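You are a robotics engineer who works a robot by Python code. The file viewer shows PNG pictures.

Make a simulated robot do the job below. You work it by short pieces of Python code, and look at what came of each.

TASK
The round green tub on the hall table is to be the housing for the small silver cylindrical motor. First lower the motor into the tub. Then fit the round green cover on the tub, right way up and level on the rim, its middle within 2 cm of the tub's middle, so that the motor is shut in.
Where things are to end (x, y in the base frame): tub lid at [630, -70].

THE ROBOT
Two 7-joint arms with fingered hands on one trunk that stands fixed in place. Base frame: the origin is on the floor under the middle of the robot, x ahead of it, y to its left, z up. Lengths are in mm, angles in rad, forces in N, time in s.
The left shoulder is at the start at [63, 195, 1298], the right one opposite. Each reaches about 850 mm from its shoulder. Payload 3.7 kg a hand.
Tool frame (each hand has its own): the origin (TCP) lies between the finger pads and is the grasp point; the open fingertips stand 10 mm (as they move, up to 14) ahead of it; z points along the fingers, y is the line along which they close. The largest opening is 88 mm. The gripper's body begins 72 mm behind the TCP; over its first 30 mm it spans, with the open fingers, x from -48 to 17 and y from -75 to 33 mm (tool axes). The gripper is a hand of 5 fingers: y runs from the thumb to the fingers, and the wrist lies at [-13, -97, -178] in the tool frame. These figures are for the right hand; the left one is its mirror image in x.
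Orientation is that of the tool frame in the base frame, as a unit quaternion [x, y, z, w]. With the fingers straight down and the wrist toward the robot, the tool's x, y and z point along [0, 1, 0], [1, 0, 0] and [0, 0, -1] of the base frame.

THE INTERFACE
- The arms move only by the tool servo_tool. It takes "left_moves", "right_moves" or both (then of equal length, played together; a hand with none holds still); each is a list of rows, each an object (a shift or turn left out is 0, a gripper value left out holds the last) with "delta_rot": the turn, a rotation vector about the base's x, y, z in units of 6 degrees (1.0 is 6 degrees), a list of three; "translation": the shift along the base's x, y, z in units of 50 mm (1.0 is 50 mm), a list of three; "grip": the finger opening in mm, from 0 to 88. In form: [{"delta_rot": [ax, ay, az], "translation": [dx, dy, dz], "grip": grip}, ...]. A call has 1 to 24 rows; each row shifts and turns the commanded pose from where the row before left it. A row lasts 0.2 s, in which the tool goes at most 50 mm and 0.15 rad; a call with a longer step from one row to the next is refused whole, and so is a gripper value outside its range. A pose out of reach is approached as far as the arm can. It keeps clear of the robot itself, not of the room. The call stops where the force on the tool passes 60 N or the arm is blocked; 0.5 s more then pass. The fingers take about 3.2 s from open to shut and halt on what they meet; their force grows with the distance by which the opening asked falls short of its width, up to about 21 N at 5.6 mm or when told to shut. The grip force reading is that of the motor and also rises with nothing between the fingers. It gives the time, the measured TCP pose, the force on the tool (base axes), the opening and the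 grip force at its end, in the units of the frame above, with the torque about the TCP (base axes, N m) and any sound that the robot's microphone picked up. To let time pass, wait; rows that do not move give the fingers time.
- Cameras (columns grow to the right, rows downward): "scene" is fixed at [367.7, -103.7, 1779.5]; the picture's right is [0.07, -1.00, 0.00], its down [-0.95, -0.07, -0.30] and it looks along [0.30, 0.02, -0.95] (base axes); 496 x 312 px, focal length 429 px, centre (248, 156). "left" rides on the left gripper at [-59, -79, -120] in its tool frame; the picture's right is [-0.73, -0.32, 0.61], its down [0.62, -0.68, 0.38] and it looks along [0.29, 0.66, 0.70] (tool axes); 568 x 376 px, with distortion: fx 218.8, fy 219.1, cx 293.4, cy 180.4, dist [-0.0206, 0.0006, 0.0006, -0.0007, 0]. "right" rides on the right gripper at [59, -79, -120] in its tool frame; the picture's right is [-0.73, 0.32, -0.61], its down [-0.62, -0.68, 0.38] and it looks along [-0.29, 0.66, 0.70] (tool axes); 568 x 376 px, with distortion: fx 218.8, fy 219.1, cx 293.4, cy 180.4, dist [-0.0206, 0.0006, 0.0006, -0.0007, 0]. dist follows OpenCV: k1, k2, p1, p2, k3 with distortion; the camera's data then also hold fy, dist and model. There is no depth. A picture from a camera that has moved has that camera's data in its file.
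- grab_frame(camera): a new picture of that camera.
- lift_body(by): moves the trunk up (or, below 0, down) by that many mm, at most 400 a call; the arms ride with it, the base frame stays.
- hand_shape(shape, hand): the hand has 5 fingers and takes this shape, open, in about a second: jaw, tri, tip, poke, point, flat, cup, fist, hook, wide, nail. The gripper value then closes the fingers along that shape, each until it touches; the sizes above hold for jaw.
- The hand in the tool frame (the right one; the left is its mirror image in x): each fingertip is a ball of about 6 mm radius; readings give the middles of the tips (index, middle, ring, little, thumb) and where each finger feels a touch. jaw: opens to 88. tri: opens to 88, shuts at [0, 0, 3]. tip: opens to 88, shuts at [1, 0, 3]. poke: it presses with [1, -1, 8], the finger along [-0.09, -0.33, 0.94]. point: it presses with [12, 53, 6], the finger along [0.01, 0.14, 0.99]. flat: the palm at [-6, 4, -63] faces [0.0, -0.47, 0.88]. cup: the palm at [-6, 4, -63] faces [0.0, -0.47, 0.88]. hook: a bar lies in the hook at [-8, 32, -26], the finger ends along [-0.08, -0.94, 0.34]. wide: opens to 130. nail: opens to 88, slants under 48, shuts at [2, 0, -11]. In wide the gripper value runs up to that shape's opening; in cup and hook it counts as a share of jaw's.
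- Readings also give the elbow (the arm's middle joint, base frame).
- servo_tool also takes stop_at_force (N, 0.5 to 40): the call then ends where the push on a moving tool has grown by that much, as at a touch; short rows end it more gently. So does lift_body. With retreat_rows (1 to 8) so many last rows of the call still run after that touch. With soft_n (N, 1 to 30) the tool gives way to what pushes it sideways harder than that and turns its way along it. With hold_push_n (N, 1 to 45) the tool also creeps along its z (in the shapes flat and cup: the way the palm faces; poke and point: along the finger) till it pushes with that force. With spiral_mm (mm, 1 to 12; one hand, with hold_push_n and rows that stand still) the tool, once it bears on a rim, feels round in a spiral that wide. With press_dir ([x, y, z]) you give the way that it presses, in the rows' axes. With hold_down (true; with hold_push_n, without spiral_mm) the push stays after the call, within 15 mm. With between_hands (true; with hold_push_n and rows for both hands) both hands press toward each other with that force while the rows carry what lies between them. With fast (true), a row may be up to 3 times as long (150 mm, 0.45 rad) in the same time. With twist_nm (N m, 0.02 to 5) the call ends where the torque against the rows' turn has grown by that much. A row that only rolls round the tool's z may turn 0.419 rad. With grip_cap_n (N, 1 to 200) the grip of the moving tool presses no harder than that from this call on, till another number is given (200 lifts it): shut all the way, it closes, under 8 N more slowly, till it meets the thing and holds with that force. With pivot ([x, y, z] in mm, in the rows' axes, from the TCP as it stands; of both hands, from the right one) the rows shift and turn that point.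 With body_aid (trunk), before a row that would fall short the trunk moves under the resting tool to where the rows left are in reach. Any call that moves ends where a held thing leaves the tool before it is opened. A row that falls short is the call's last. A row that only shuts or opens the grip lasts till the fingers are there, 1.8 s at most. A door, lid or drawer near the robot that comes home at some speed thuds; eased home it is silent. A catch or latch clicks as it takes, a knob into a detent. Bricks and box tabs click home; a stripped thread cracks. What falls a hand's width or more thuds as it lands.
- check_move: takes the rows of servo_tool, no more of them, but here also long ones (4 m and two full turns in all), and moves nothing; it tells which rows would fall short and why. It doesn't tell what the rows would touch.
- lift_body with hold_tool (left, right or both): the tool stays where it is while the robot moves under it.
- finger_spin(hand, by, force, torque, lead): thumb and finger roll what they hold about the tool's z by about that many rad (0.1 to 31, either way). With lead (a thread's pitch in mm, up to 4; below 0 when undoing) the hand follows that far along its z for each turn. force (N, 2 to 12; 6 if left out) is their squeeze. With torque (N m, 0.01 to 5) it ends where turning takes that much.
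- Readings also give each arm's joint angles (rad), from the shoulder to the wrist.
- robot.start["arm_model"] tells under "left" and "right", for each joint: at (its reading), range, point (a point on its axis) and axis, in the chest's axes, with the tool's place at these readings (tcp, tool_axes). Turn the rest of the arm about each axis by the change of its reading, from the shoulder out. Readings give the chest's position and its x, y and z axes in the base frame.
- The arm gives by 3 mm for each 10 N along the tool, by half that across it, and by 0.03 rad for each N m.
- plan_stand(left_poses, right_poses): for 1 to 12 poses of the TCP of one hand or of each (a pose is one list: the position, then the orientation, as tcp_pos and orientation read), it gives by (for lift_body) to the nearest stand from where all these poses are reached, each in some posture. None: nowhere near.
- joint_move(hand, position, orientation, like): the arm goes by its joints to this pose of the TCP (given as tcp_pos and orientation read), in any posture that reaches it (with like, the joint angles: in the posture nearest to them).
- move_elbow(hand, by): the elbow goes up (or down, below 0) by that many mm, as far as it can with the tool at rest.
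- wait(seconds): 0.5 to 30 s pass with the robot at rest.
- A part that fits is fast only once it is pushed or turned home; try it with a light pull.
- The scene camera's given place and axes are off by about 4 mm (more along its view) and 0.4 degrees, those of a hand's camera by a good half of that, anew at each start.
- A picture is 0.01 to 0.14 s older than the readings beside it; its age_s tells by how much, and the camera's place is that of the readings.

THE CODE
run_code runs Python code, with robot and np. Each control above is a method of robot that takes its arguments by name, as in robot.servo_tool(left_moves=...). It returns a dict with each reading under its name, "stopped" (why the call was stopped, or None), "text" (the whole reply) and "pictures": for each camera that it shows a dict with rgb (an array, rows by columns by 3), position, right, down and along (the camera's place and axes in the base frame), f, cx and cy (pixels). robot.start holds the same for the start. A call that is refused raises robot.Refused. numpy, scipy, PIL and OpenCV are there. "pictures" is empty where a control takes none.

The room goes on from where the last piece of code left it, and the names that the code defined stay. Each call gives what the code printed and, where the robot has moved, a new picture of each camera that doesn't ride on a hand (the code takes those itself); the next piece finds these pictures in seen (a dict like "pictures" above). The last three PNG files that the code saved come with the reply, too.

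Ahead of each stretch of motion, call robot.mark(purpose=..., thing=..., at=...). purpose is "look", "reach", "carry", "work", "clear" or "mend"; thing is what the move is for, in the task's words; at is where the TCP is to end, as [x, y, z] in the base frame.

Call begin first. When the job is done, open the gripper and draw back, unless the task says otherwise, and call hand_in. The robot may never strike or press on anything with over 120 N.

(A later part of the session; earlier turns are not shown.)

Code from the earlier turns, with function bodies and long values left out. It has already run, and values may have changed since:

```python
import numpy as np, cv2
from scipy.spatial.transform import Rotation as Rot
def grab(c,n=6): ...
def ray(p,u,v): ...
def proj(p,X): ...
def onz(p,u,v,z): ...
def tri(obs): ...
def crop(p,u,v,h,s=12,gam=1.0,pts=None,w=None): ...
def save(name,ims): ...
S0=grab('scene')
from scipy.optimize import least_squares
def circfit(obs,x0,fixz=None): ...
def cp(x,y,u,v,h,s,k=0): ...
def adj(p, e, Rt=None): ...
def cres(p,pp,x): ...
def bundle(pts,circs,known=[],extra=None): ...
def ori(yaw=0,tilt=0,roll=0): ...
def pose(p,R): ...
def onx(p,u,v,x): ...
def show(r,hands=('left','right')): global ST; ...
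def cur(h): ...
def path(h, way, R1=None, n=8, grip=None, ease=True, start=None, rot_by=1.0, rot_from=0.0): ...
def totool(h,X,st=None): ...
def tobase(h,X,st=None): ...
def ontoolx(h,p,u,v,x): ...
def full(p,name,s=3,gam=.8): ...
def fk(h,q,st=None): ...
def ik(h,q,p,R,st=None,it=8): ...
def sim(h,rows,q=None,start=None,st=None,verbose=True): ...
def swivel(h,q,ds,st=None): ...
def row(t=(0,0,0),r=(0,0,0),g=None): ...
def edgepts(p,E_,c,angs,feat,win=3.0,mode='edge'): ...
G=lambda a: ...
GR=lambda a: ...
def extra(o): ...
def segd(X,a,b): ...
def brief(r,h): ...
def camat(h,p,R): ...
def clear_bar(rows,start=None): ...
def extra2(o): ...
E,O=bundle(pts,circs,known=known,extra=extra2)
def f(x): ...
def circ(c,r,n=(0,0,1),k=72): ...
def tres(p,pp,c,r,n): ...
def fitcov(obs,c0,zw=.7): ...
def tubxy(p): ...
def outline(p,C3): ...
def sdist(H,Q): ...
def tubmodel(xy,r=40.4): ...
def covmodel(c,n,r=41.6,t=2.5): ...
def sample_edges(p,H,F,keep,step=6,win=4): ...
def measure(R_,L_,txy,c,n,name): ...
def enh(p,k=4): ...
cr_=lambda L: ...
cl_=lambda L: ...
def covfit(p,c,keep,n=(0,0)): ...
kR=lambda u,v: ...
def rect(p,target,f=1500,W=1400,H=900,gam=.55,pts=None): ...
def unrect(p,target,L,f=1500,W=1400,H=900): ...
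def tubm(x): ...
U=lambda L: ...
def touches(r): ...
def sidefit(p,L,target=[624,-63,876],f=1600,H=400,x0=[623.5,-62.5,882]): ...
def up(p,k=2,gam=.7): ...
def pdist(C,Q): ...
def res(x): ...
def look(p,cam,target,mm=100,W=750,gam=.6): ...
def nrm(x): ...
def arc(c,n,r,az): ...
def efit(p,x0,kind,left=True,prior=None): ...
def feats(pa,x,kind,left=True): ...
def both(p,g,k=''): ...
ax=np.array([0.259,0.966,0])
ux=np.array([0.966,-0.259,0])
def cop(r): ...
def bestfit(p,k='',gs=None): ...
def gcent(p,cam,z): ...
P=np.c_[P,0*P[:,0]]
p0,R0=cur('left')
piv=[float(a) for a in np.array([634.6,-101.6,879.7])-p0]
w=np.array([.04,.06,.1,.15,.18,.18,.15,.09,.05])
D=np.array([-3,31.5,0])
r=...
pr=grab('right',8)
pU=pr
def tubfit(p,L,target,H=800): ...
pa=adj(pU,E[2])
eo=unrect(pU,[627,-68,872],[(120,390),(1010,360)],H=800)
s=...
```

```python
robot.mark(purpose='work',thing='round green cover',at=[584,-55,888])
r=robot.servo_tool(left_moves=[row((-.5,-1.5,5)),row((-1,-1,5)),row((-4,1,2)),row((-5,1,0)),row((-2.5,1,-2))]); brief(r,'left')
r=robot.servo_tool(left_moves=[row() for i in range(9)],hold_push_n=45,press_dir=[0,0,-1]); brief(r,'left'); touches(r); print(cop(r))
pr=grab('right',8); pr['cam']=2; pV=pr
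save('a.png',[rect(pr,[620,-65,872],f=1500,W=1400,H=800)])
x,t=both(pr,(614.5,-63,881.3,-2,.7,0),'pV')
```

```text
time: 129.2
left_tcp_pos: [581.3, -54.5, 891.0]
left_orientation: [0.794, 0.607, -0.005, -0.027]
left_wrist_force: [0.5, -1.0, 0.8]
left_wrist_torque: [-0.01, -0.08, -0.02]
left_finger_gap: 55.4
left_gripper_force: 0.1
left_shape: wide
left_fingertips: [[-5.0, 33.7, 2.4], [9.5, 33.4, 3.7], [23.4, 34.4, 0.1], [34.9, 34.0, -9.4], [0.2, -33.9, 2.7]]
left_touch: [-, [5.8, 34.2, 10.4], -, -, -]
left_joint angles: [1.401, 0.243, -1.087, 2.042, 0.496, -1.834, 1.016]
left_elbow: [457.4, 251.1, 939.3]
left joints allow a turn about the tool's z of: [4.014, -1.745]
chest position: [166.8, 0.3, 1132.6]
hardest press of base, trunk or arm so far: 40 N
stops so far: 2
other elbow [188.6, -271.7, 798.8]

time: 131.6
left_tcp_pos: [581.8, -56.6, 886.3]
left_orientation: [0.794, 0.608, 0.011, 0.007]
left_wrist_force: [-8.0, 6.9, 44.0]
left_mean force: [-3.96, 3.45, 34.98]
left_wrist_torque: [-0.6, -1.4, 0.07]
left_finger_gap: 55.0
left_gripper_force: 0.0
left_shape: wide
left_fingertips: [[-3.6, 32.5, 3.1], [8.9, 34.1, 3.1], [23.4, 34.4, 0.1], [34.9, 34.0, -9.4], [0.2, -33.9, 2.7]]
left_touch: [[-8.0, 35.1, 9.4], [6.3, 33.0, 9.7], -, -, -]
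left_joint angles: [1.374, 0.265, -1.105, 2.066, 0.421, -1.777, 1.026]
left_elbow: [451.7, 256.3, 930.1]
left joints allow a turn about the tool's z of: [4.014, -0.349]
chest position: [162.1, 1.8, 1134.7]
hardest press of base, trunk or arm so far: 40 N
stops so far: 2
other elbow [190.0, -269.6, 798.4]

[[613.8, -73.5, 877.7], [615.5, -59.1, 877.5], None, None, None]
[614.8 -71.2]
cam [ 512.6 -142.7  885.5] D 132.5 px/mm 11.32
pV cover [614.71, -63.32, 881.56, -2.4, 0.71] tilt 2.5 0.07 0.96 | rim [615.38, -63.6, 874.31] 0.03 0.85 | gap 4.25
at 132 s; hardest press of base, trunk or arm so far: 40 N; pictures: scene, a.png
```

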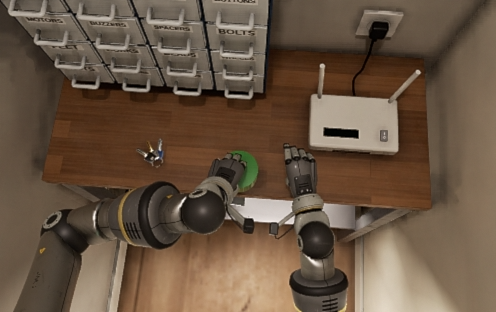

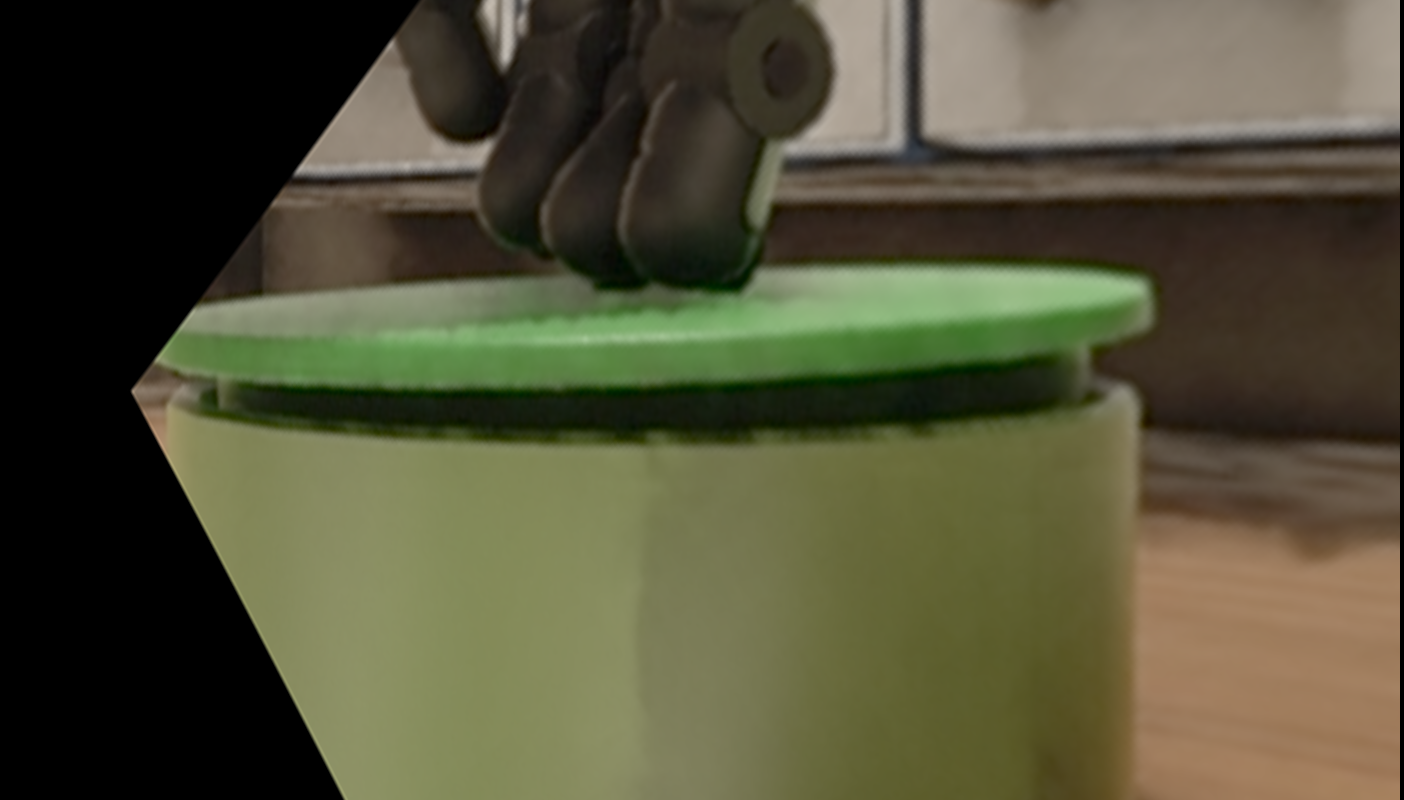

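```python
robot.mark(purpose='mend',thing='round green tub',at=[614.5,-68,877])
rows=[row((-1,1,6)),row((-1,1,10)),row((-1,1,11)),row((0,0,9))]
p0,R0=cur('left')
rows+=path('left',[[583,-55,900],[600,-62,900],[614,-67.5,897]],ori(-14,2,1.5),n=8,grip=98,start=(np.array([578.5,-52,893.]),Rot.from_quat([0.794,0.607,-0.005,-0.027])))
r=robot.servo_tool(left_moves=rows); brief(r,'left')
pr=grab('right',10); pr['cam']=2; pW=pr
save('a.png',[rect(pr,[620,-65,872],f=1500,W=1400,H=800)])
x,t=both(pr,(614.5,-63,882,-2.2,.7,0),'pW')
```

```text
time: 134.4
left_tcp_pos: [615.2, -66.9, 904.1]
left_orientation: [0.788, 0.615, 0.001, 0.021]
left_wrist_force: [-0.4, 0.4, 0.3]
left_wrist_torque: [0.02, -0.01, 0.02]
left_finger_gap: 97.2
left_gripper_force: 0.1
left_shape: wide
left_fingertips: [[-5.1, 55.6, -1.4], [9.3, 54.7, 0.3], [23.1, 55.1, -1.5], [34.6, 47.4, -15.8], [0.7, -55.7, -0.9]]
left_joint angles: [1.414, 0.223, -1.049, 1.974, 0.443, -1.74, 0.991]
left_elbow: [458.7, 243.8, 940.9]
left joints allow a turn about the tool's z of: [4.014, -1.92]
chest position: [168.1, 0.2, 1132.7]
hardest press of base, trunk or arm so far: 40 N
stops so far: 2
other elbow [189.6, -269.0, 798.9]

cam [ 514.5 -143.   885.3] D 131.2 px/mm 11.44
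pW cover [613.83, -61.98, 881.81, -2.3, 0.76] tilt 2.42 0.05 0.98 | rim [614.52, -62.29, 873.75] 0.04 0.75 | gap 5.06
at 134 s; hardest press of base, trunk or arm so far: 40 N; pictures: scene, a.png
```

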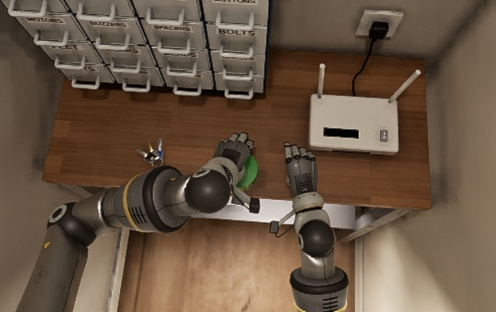

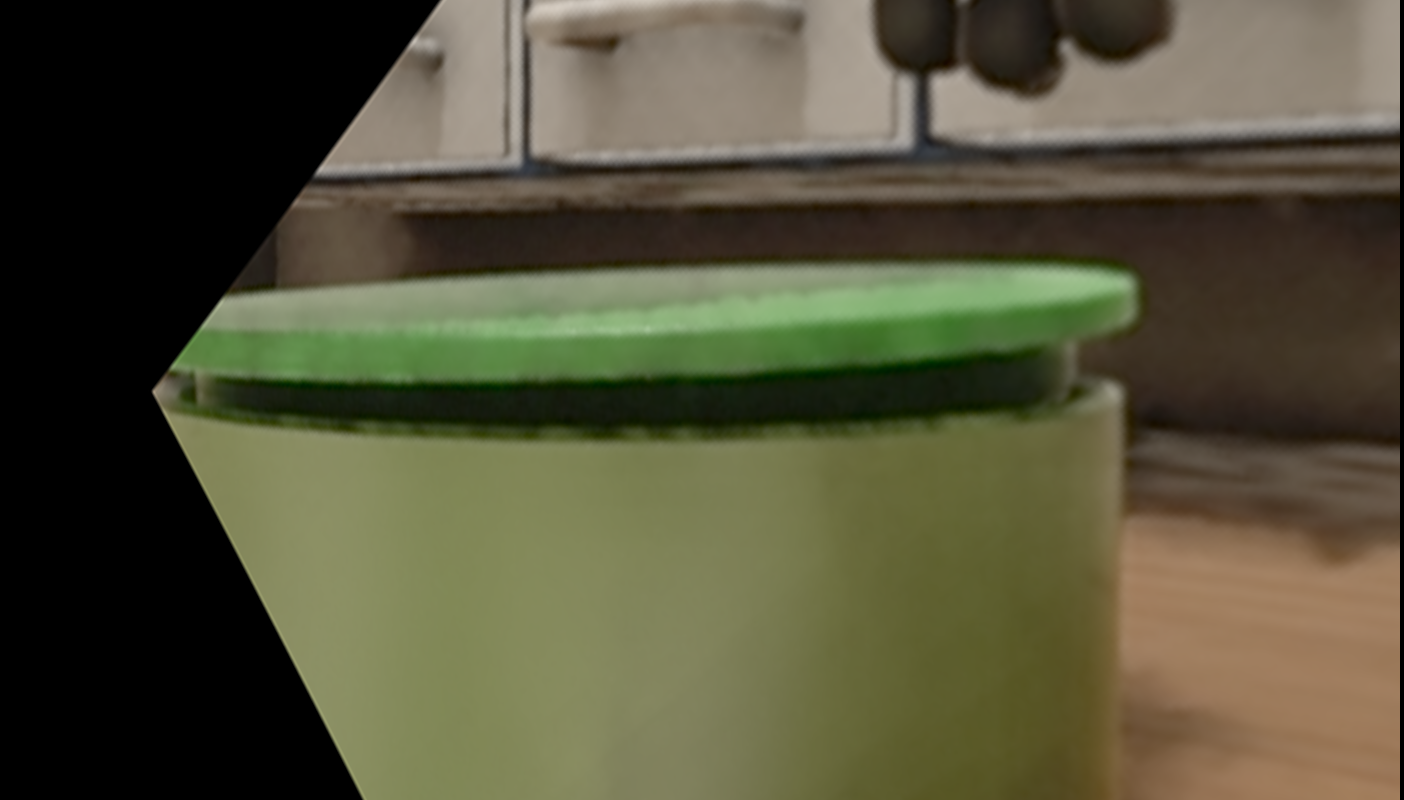

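```python
robot.mark(purpose='mend',thing='round green tub',at=[614,-67.5,875])
rows=path('left',[[614,-67.5,875]],n=5)+[row(g=70),row(),row()]
r=robot.servo_tool(left_moves=rows,grip_cap_n=14); brief(r,'left'); touches(r)
if r['stopped'] is None and r['left_gripper_force']>8:
    p0,R0=cur('left'); goal=p0+[17,-5.5,0]
    robot.mark(purpose='carry',thing='round green tub',at=[float(a) for a in goal])
    r=robot.servo_tool(left_moves=path('left',[p0+[0,0,6],goal+[0,0,6],goal+[0,0,-1]],n=8)+[row(),row()]); brief(r,'left')
pr=grab('right',8); pr['cam']=2; pX=pr
save('a.png',[rect(pr,[630,-68,862],f=1500,W=1400,H=1100)])
x,t=both(pr,(631,-67.5,882,-2.2,.7,0),'pX')
```

```text
time: 137.2
left_tcp_pos: [612.9, -69.7, 875.8]
left_orientation: [0.789, 0.614, 0.0, 0.02]
left_wrist_force: [0.4, 0.0, 1.1]
left_mean force: [-0.32, -0.17, 1.56]
left_wrist_torque: [0.0, 0.07, 0.01]
left_finger_gap: 79.3
left_gripper_force: 13.4
left_shape: wide
left_fingertips: [[-4.9, 47.3, 3.4], [9.1, 45.7, 2.7], [24.0, 44.9, 0.8], [36.3, 41.2, -12.8], [0.2, -44.6, 2.7]]
left_touch: [[-4.3, 40.9, -3.6], [8.9, 42.9, 0.0], [22.2, 40.8, -1.7], -, [-0.1, -40.0, -1.8]]
left_joint angles: [1.374, 0.246, -1.094, 1.963, 0.407, -1.679, 1.011]
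left_elbow: [451.3, 252.5, 928.6]
left joints allow a turn about the tool's z of: [4.014, -0.524]
chest position: [168.1, 0.3, 1132.7]
hardest press of base, trunk or arm so far: 40 N
stops so far: 2
other elbow [189.6, -269.0, 798.9]

[[651.4, -83.8, 880.8], [656.7, -71.6, 876.9], [657.9, -58.1, 878.2], None, [574.1, -59.9, 876.3]]
time: 139.2
left_tcp_pos: [630.3, -74.3, 875.6]
left_orientation: [0.789, 0.614, 0.001, 0.021]
left_wrist_force: [-0.5, -0.4, 3.2]
left_mean force: [-0.75, 0.52, 2.69]
left_wrist_torque: [0.0, 0.05, 0.0]
left_finger_gap: 78.3
left_gripper_force: 14.6
left_shape: wide
left_fingertips: [[-4.9, 47.3, 3.4], [9.1, 45.7, 2.7], [23.0, 43.5, 0.2], [36.3, 41.2, -12.8], [0.2, -44.6, 2.7]]
left_touch: [[-4.8, 41.2, -5.2], [8.4, 41.7, 0.8], [22.4, 41.5, -2.8], -, [0.4, -40.1, -2.1]]
left_joint angles: [1.389, 0.223, -1.087, 1.89, 0.41, -1.642, 0.983]
left_elbow: [455.5, 241.1, 932.1]
left joints allow a turn about the tool's z of: [3.84, -1.92]
chest position: [167.9, 0.3, 1132.8]
hardest press of base, trunk or arm so far: 40 N
stops so far: 2
other elbow [189.6, -269.0, 798.9]

cam [ 514.4 -143.6  884.5] D 138.1 px/mm 10.86
pX cover [630.81, -67.22, 881.75, -2.98, 0.7] tilt 3.06 0.09 0.98 | rim [631.52, -67.57, 873.77] 0.2 0.9 | gap 4.99
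at 139 s; hardest press of base, trunk or arm so far: 40 N; pictures: scene, a.png
```

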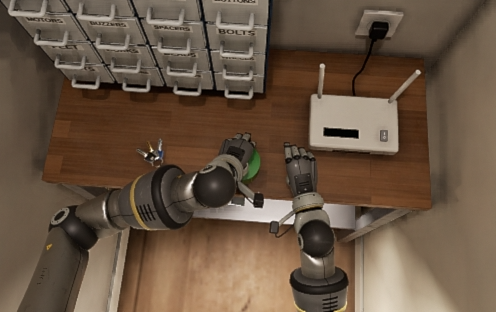

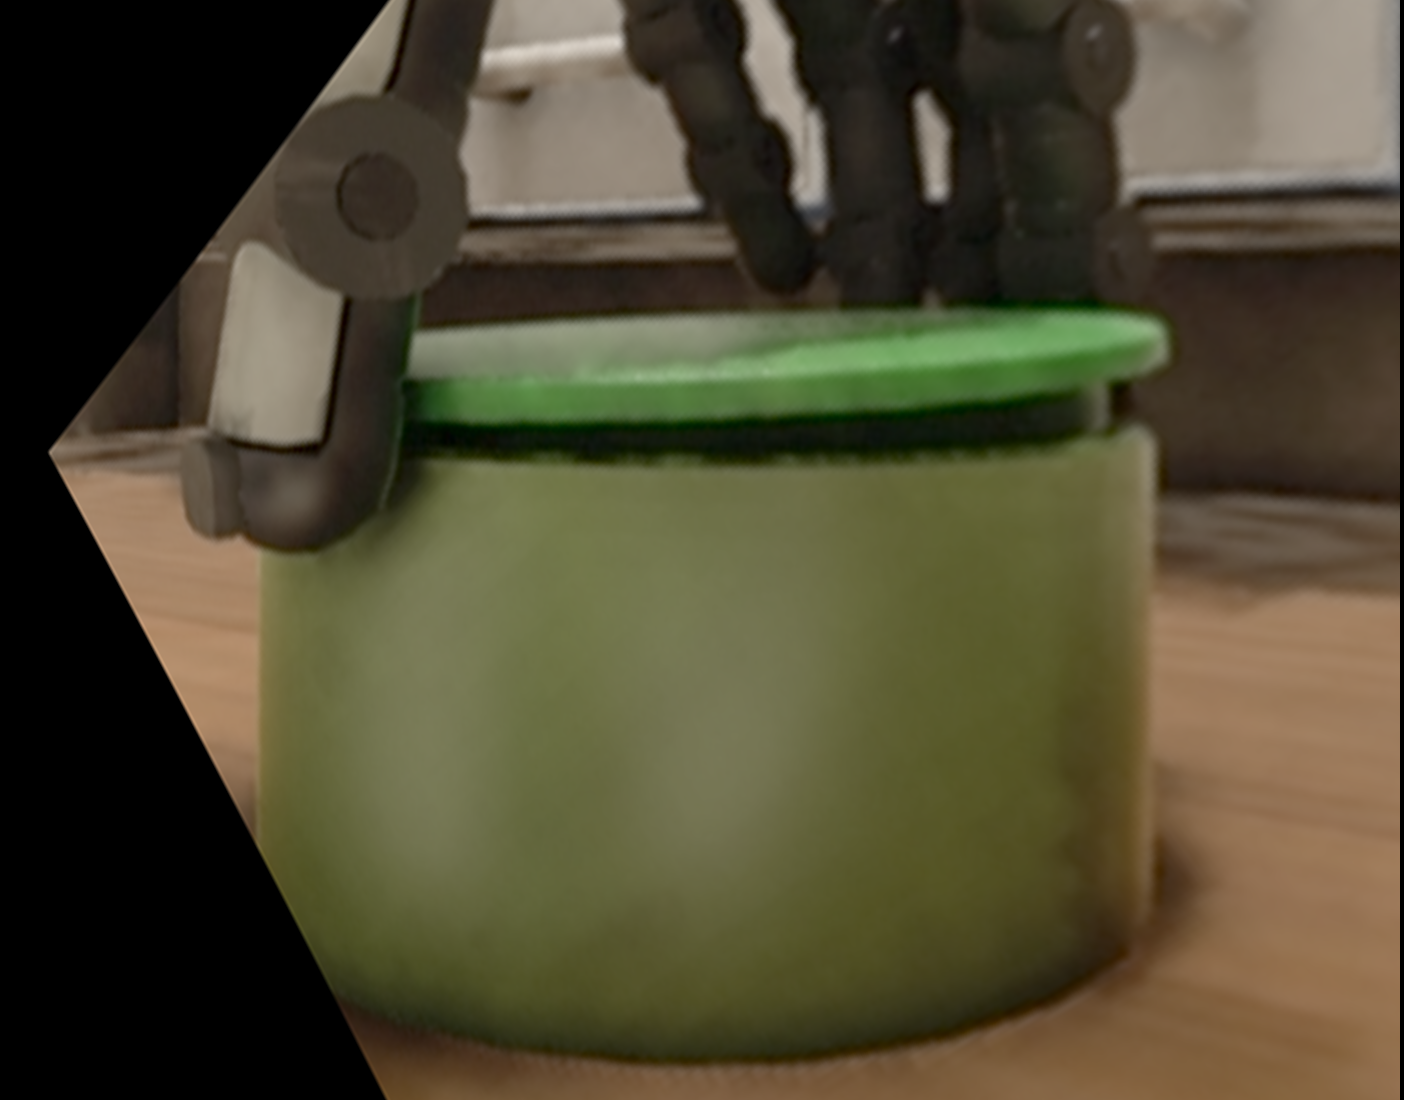

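```python
p0,R0=cur('left')
robot.mark(purpose='clear',thing='round green cover',at=[629,-71,896])
r=robot.servo_tool(left_moves=[row((0,0,1)),row(g=93)]+path('left',[p0+[0,0,12],p0+[-1,3,20]],n=4,grip=93)); brief(r,'left')
pr=grab('right',10); pr['cam']=2; pY=pr
save('a.png',[rect(pr,[630,-68,872],f=1500,W=1400,H=800)])
x,t=both(pr,(631,-67.5,882,-2.5,.7,1),'pY')
```

```text
time: 141.9
left_tcp_pos: [628.6, -71.0, 894.2]
left_orientation: [0.789, 0.614, 0.001, 0.021]
left_wrist_force: [0.4, 0.7, 0.4]
left_wrist_torque: [-0.02, -0.01, 0.04]
left_finger_gap: 91.7
left_gripper_force: 0.1
left_shape: wide
left_fingertips: [[-4.9, 51.7, 0.9], [8.3, 52.8, 2.4], [22.6, 53.1, -1.1], [36.5, 51.8, -18.6], [-0.2, -53.1, 1.0]]
left_joint angles: [1.414, 0.22, -1.059, 1.916, 0.438, -1.688, 0.976]
left_elbow: [457.7, 243.1, 939.6]
left joints allow a turn about the tool's z of: [3.84, -0.524]
chest position: [168.2, 0.3, 1132.6]
hardest press of base, trunk or arm so far: 40 N
stops so far: 2
other elbow [189.6, -269.0, 798.9]

cam [ 514.6 -143.6  884.5] D 137.9 px/mm 10.88
pY cover [632.43, -66.02, 881.73, -2.6, 0.66] tilt 2.68 0.06 0.98 | rim [633.12, -66.37, 874.26] 0.33 1.0 | gap 4.47
at 142 s; hardest press of base, trunk or arm so far: 40 N; pictures: scene, a.png
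```

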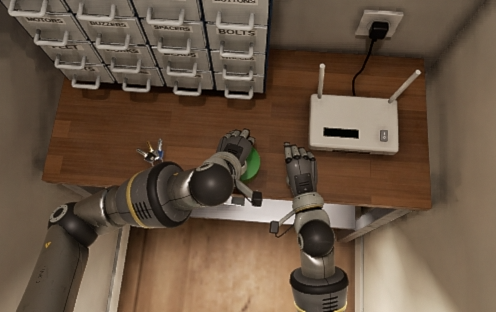

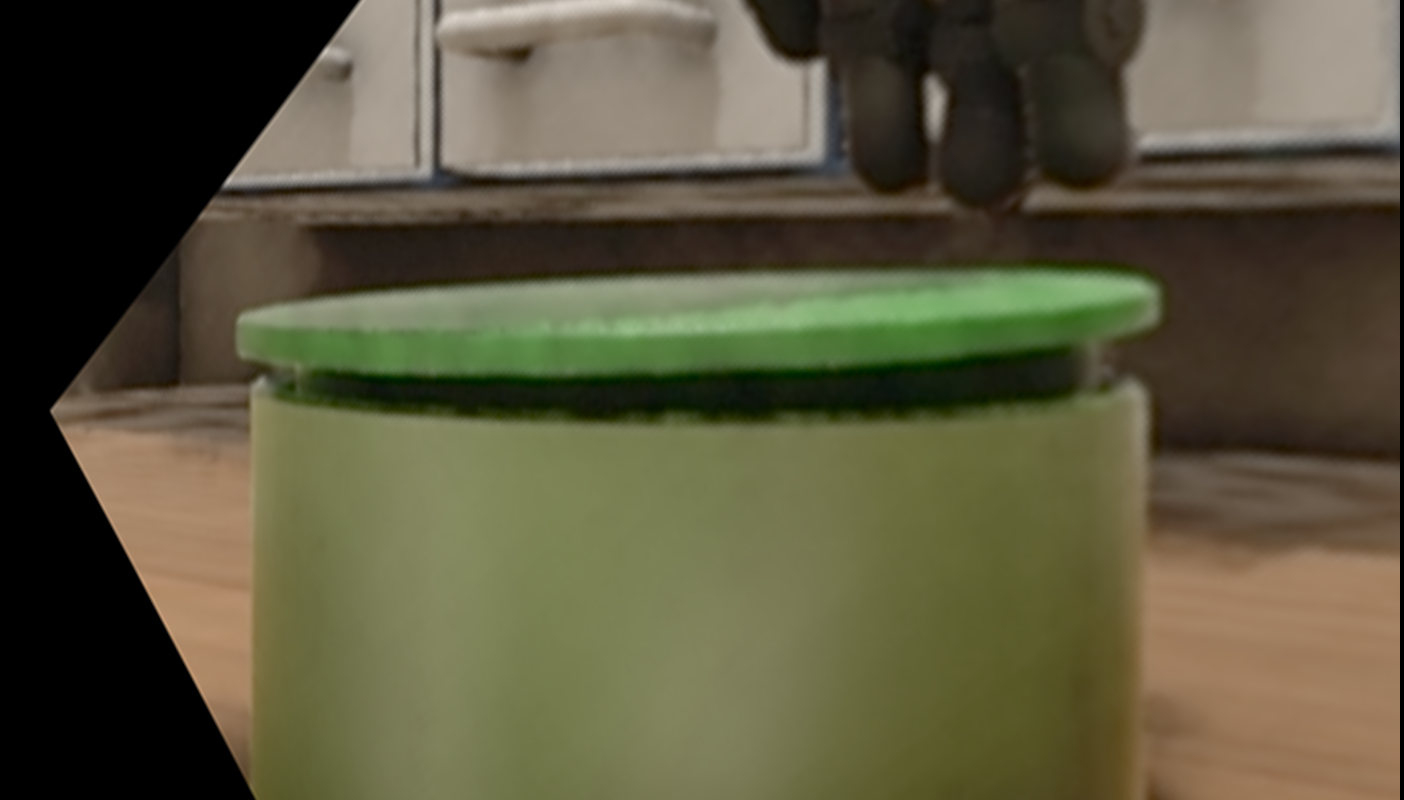

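```python
pl0,_=cur('left'); pr0,_=cur('right')
gl=[565,15,990]; gr=[595,-205,975]
rl=path('left',[pl0+[-3,3,55],gl],ori(-8,16,0),n=8)
rr=path('right',[pr0+[-15,-5,55],gr],ori(10,42,0),n=8)
sim('left',rl); sim('right',rr)
print(robot.check_move(left_moves=rl,right_moves=rr)['text'])
```

```text
left tcp [565.  15. 990.] elbow [458. 301. 961.] wrist [ 426.   47. 1134.] q [ 1.46  0.4  -0.98  2.42  0.36 -2.    1.11] table gap 156 max|y| 301
right tcp [ 608. -208.  970.] elbow [ 223. -287.  804.] wrist [ 422. -254. 1038.] q [ 0.5   0.27  0.14  2.51  0.4  -1.14  0.03] table gap 128 max|y| 287
right hand would fall short: row 7, 8 (row 7: joint 4 at its end (1 is at the shoulder); short by 6.0 mm and 0.0 rad; the last pose is in reach with the trunk moved by 50.0 mm; with body_aid the robot looks for a place from which the rows are in reach)
left fingertips at the last pose, as now bent (base frame): [[614.0, 4.0, 1005.0], [616.0, 18.0, 1004.0], [618.0, 32.0, 1007.0], [613.0, 45.0, 1022.0], [514.0, 22.0, 977.0]]
right fingertips at the last pose, as now bent (base frame): [[610.0, -203.0, 986.0], [567.0, -219.0, 1003.0], [563.0, -233.0, 1006.0], [560.0, -242.0, 1009.0], [582.0, -208.0, 959.0]]
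at 142 s; hardest press of base, trunk or arm so far: 40 N; pictures: scene
```

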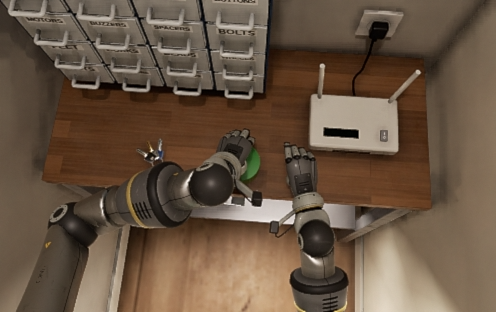

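```python
gl=[605,15,995]; gr=[635,-200,965]
rl=path('left',[pl0+[-2,3,60],gl],ori(-6,12,0),n=8)
rr=path('right',[pr0+[-10,-5,55],gr],ori(10,36,0),n=8)
sim('left',rl); sim('right',rr)
c=robot.check_move(left_moves=rl,right_moves=rr)['text']; print(c)
if 'would fall short' not in c:
    robot.mark(purpose='clear',thing='round green cover',at=gl)
    r=robot.servo_tool(left_moves=rl,right_moves=rr); brief(r,'left'); print(r['right_tcp_pos'],r['right_wrist_force'])
    ps=grab('scene',6); ps['cam']=0; pr=grab('right',6); pr['cam']=2; pl=grab('left',6); pl['cam']=1
    save('a.png',[up(ps,3)]); save('b.png',[up(S0,3)])
    save('c.png',[look(pr,2,[632,-67,862],mm=130)['rgb'],look(pl,1,[632,-67,862],mm=130)['rgb']])
    print('cover by scene',gcent(ps,0,878),'right',gcent(pr,2,878),'left',gcent(pl,1,878))
```

```text
left tcp [605.  15. 995.] elbow [467. 294. 973.] wrist [ 475.   41. 1149.] q [ 1.5   0.37 -0.92  2.26  0.44 -1.95  1.06] table gap 156 max|y| 294
right tcp [ 635. -200.  965.] elbow [ 268. -275.  810.] wrist [ 457. -244. 1052.] q [ 0.64  0.24  0.08  2.41  0.36 -1.29  0.03] table gap 127 max|y| 275
every row is in reach
left fingertips at the last pose, as now bent (base frame): [[655.0, 6.0, 1006.0], [656.0, 20.0, 1005.0], [658.0, 34.0, 1008.0], [654.0, 47.0, 1024.0], [553.0, 21.0, 986.0]]
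right fingertips at the last pose, as now bent (base frame): [[651.0, -198.0, 974.0], [610.0, -213.0, 996.0], [606.0, -227.0, 999.0], [604.0, -236.0, 1003.0], [620.0, -203.0, 951.0]]
time: 144.6
left_tcp_pos: [604.6, 13.7, 995.6]
left_orientation: [0.737, 0.668, 0.068, 0.079]
left_wrist_force: [0.1, -0.3, 0.4]
left_wrist_torque: [0.02, 0.0, 0.0]
left_finger_gap: 91.8
left_gripper_force: 0.1
left_shape: wide
left_fingertips: [[-4.9, 51.7, 0.9], [8.3, 52.8, 2.4], [22.6, 53.1, -1.1], [36.5, 51.8, -18.6], [-0.2, -53.1, 1.0]]
left_joint angles: [1.496, 0.37, -0.922, 2.253, 0.438, -1.953, 1.065]
left_elbow: [466.1, 291.7, 973.0]
left joints allow a turn about the tool's z of: [4.363, -1.571]
right joints allow a turn about the tool's z of: [1.222, -4.712]
chest position: [167.7, 0.2, 1133.2]
hardest press of base, trunk or arm so far: 40 N
stops so far: 2
other elbow [267.2, -293.6, 814.9]

[633.8, -201.1, 966.1] [0.2, 0.0, 1.2]
cover by scene [643.72608941 -64.05210851] right [632.04846129 -68.07901822] left [626.55561971 -67.39455427]
at 145 s; hardest press of base, trunk or arm so far: 40 N; pictures: scene, a.png, b.png, c.png
```

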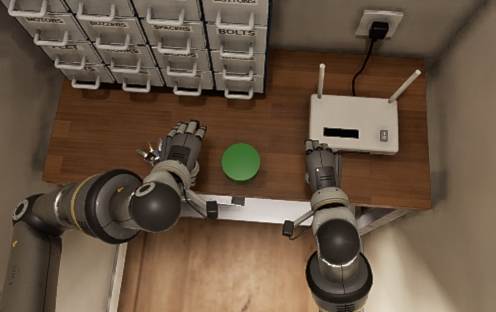

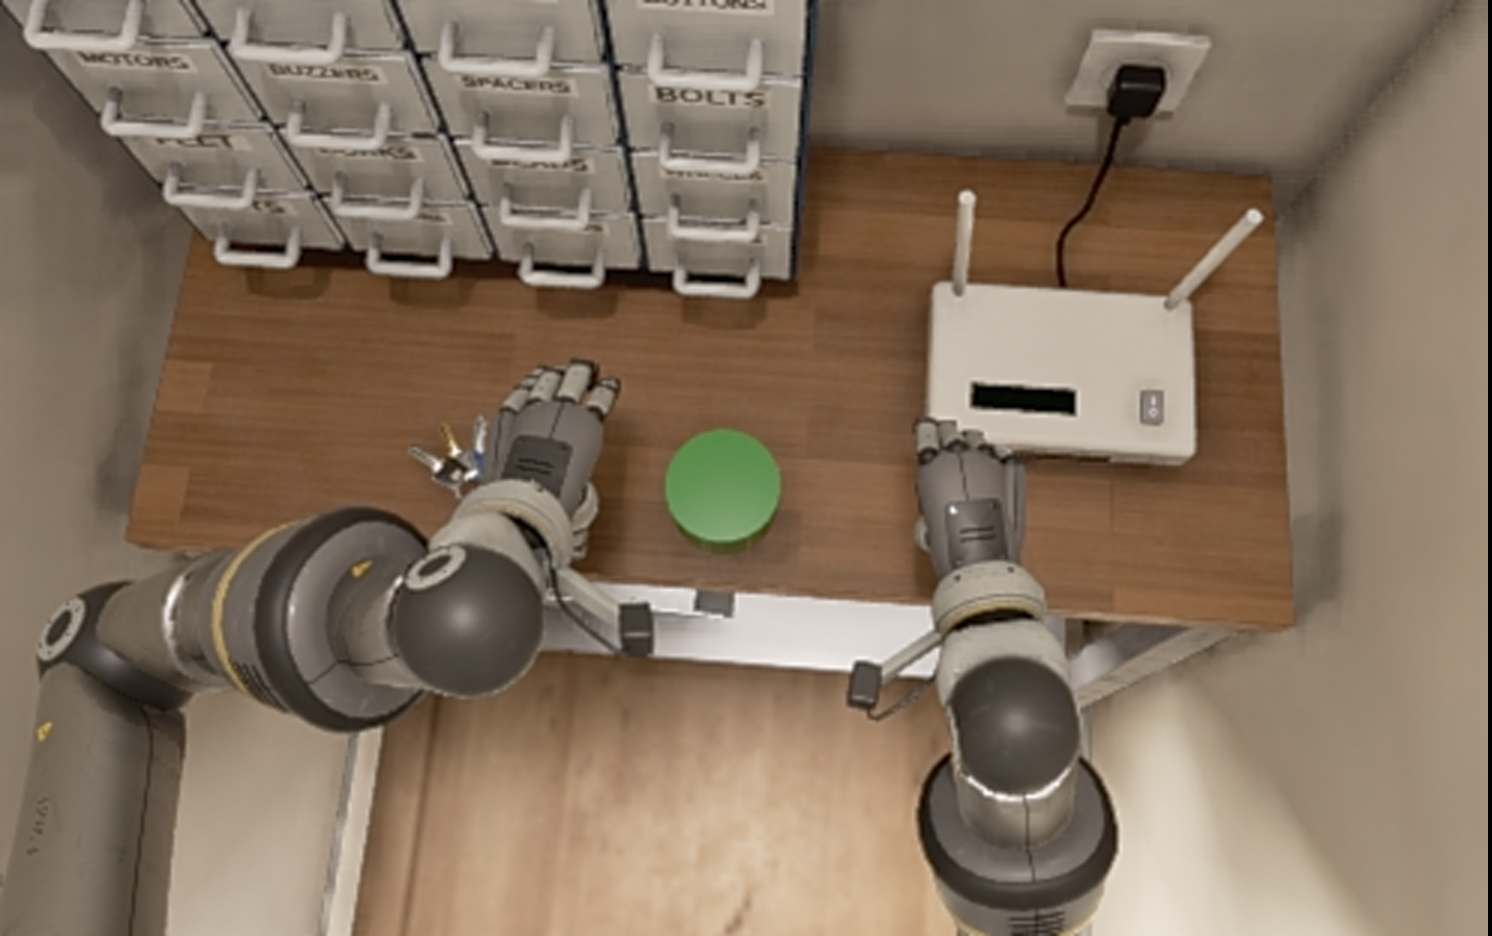

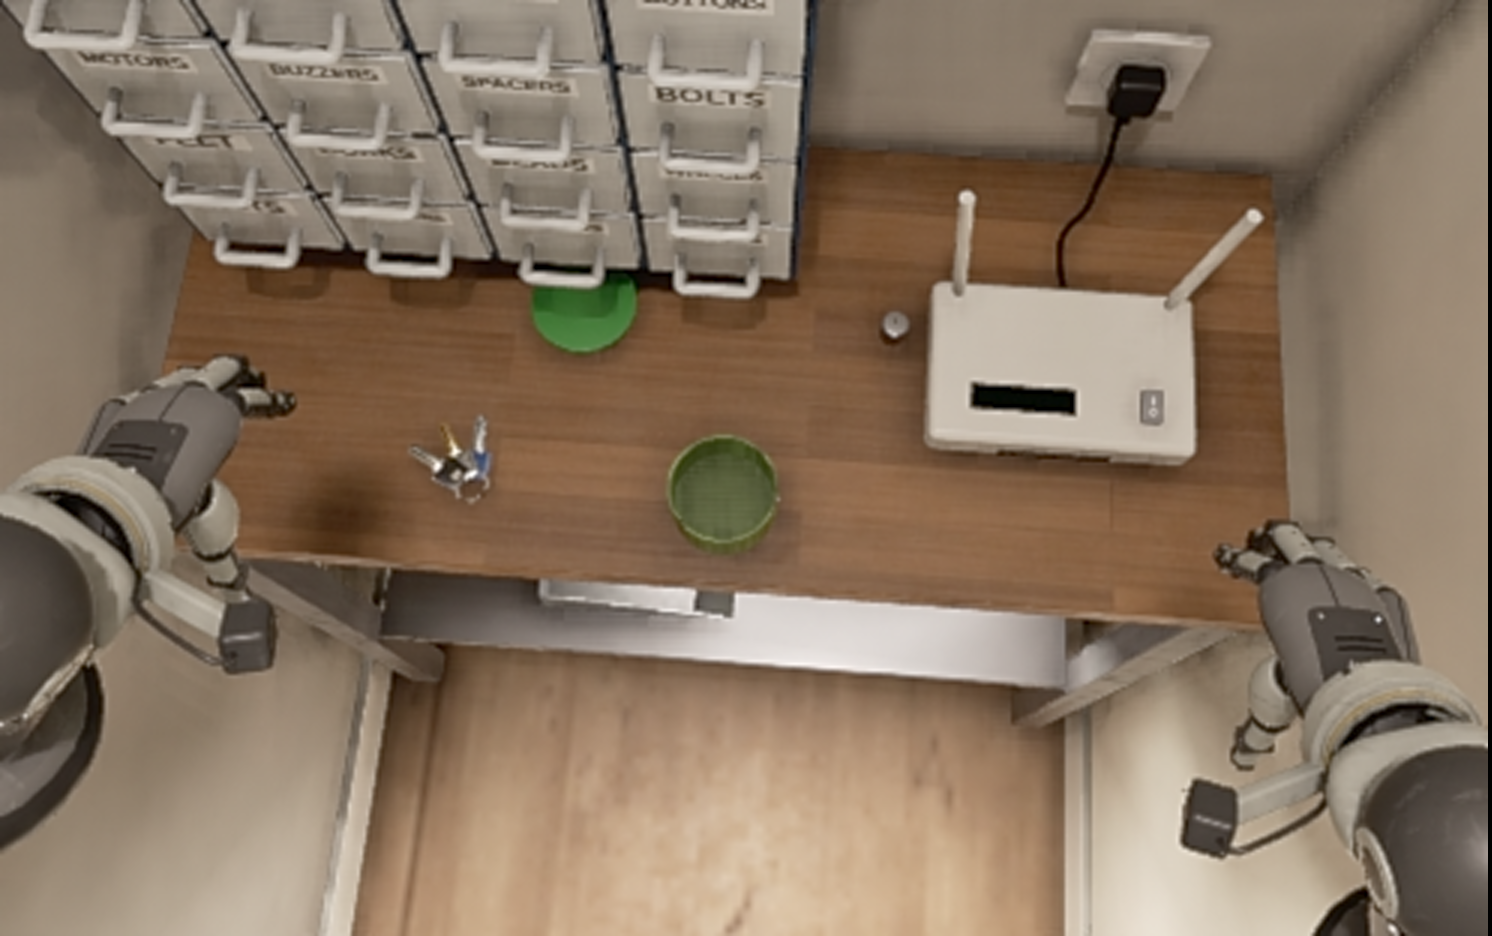

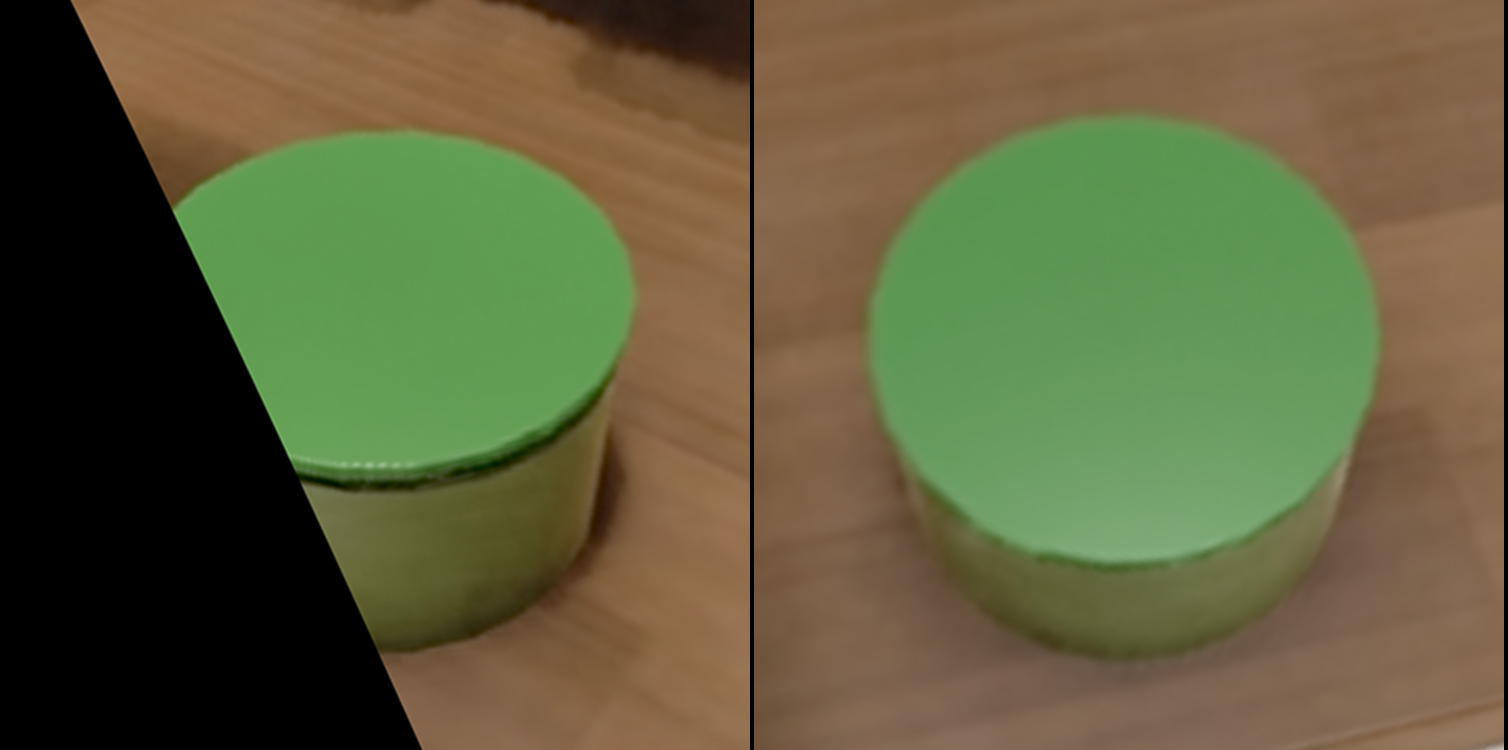

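Request:
hand_in()

```text
Handed in.
```

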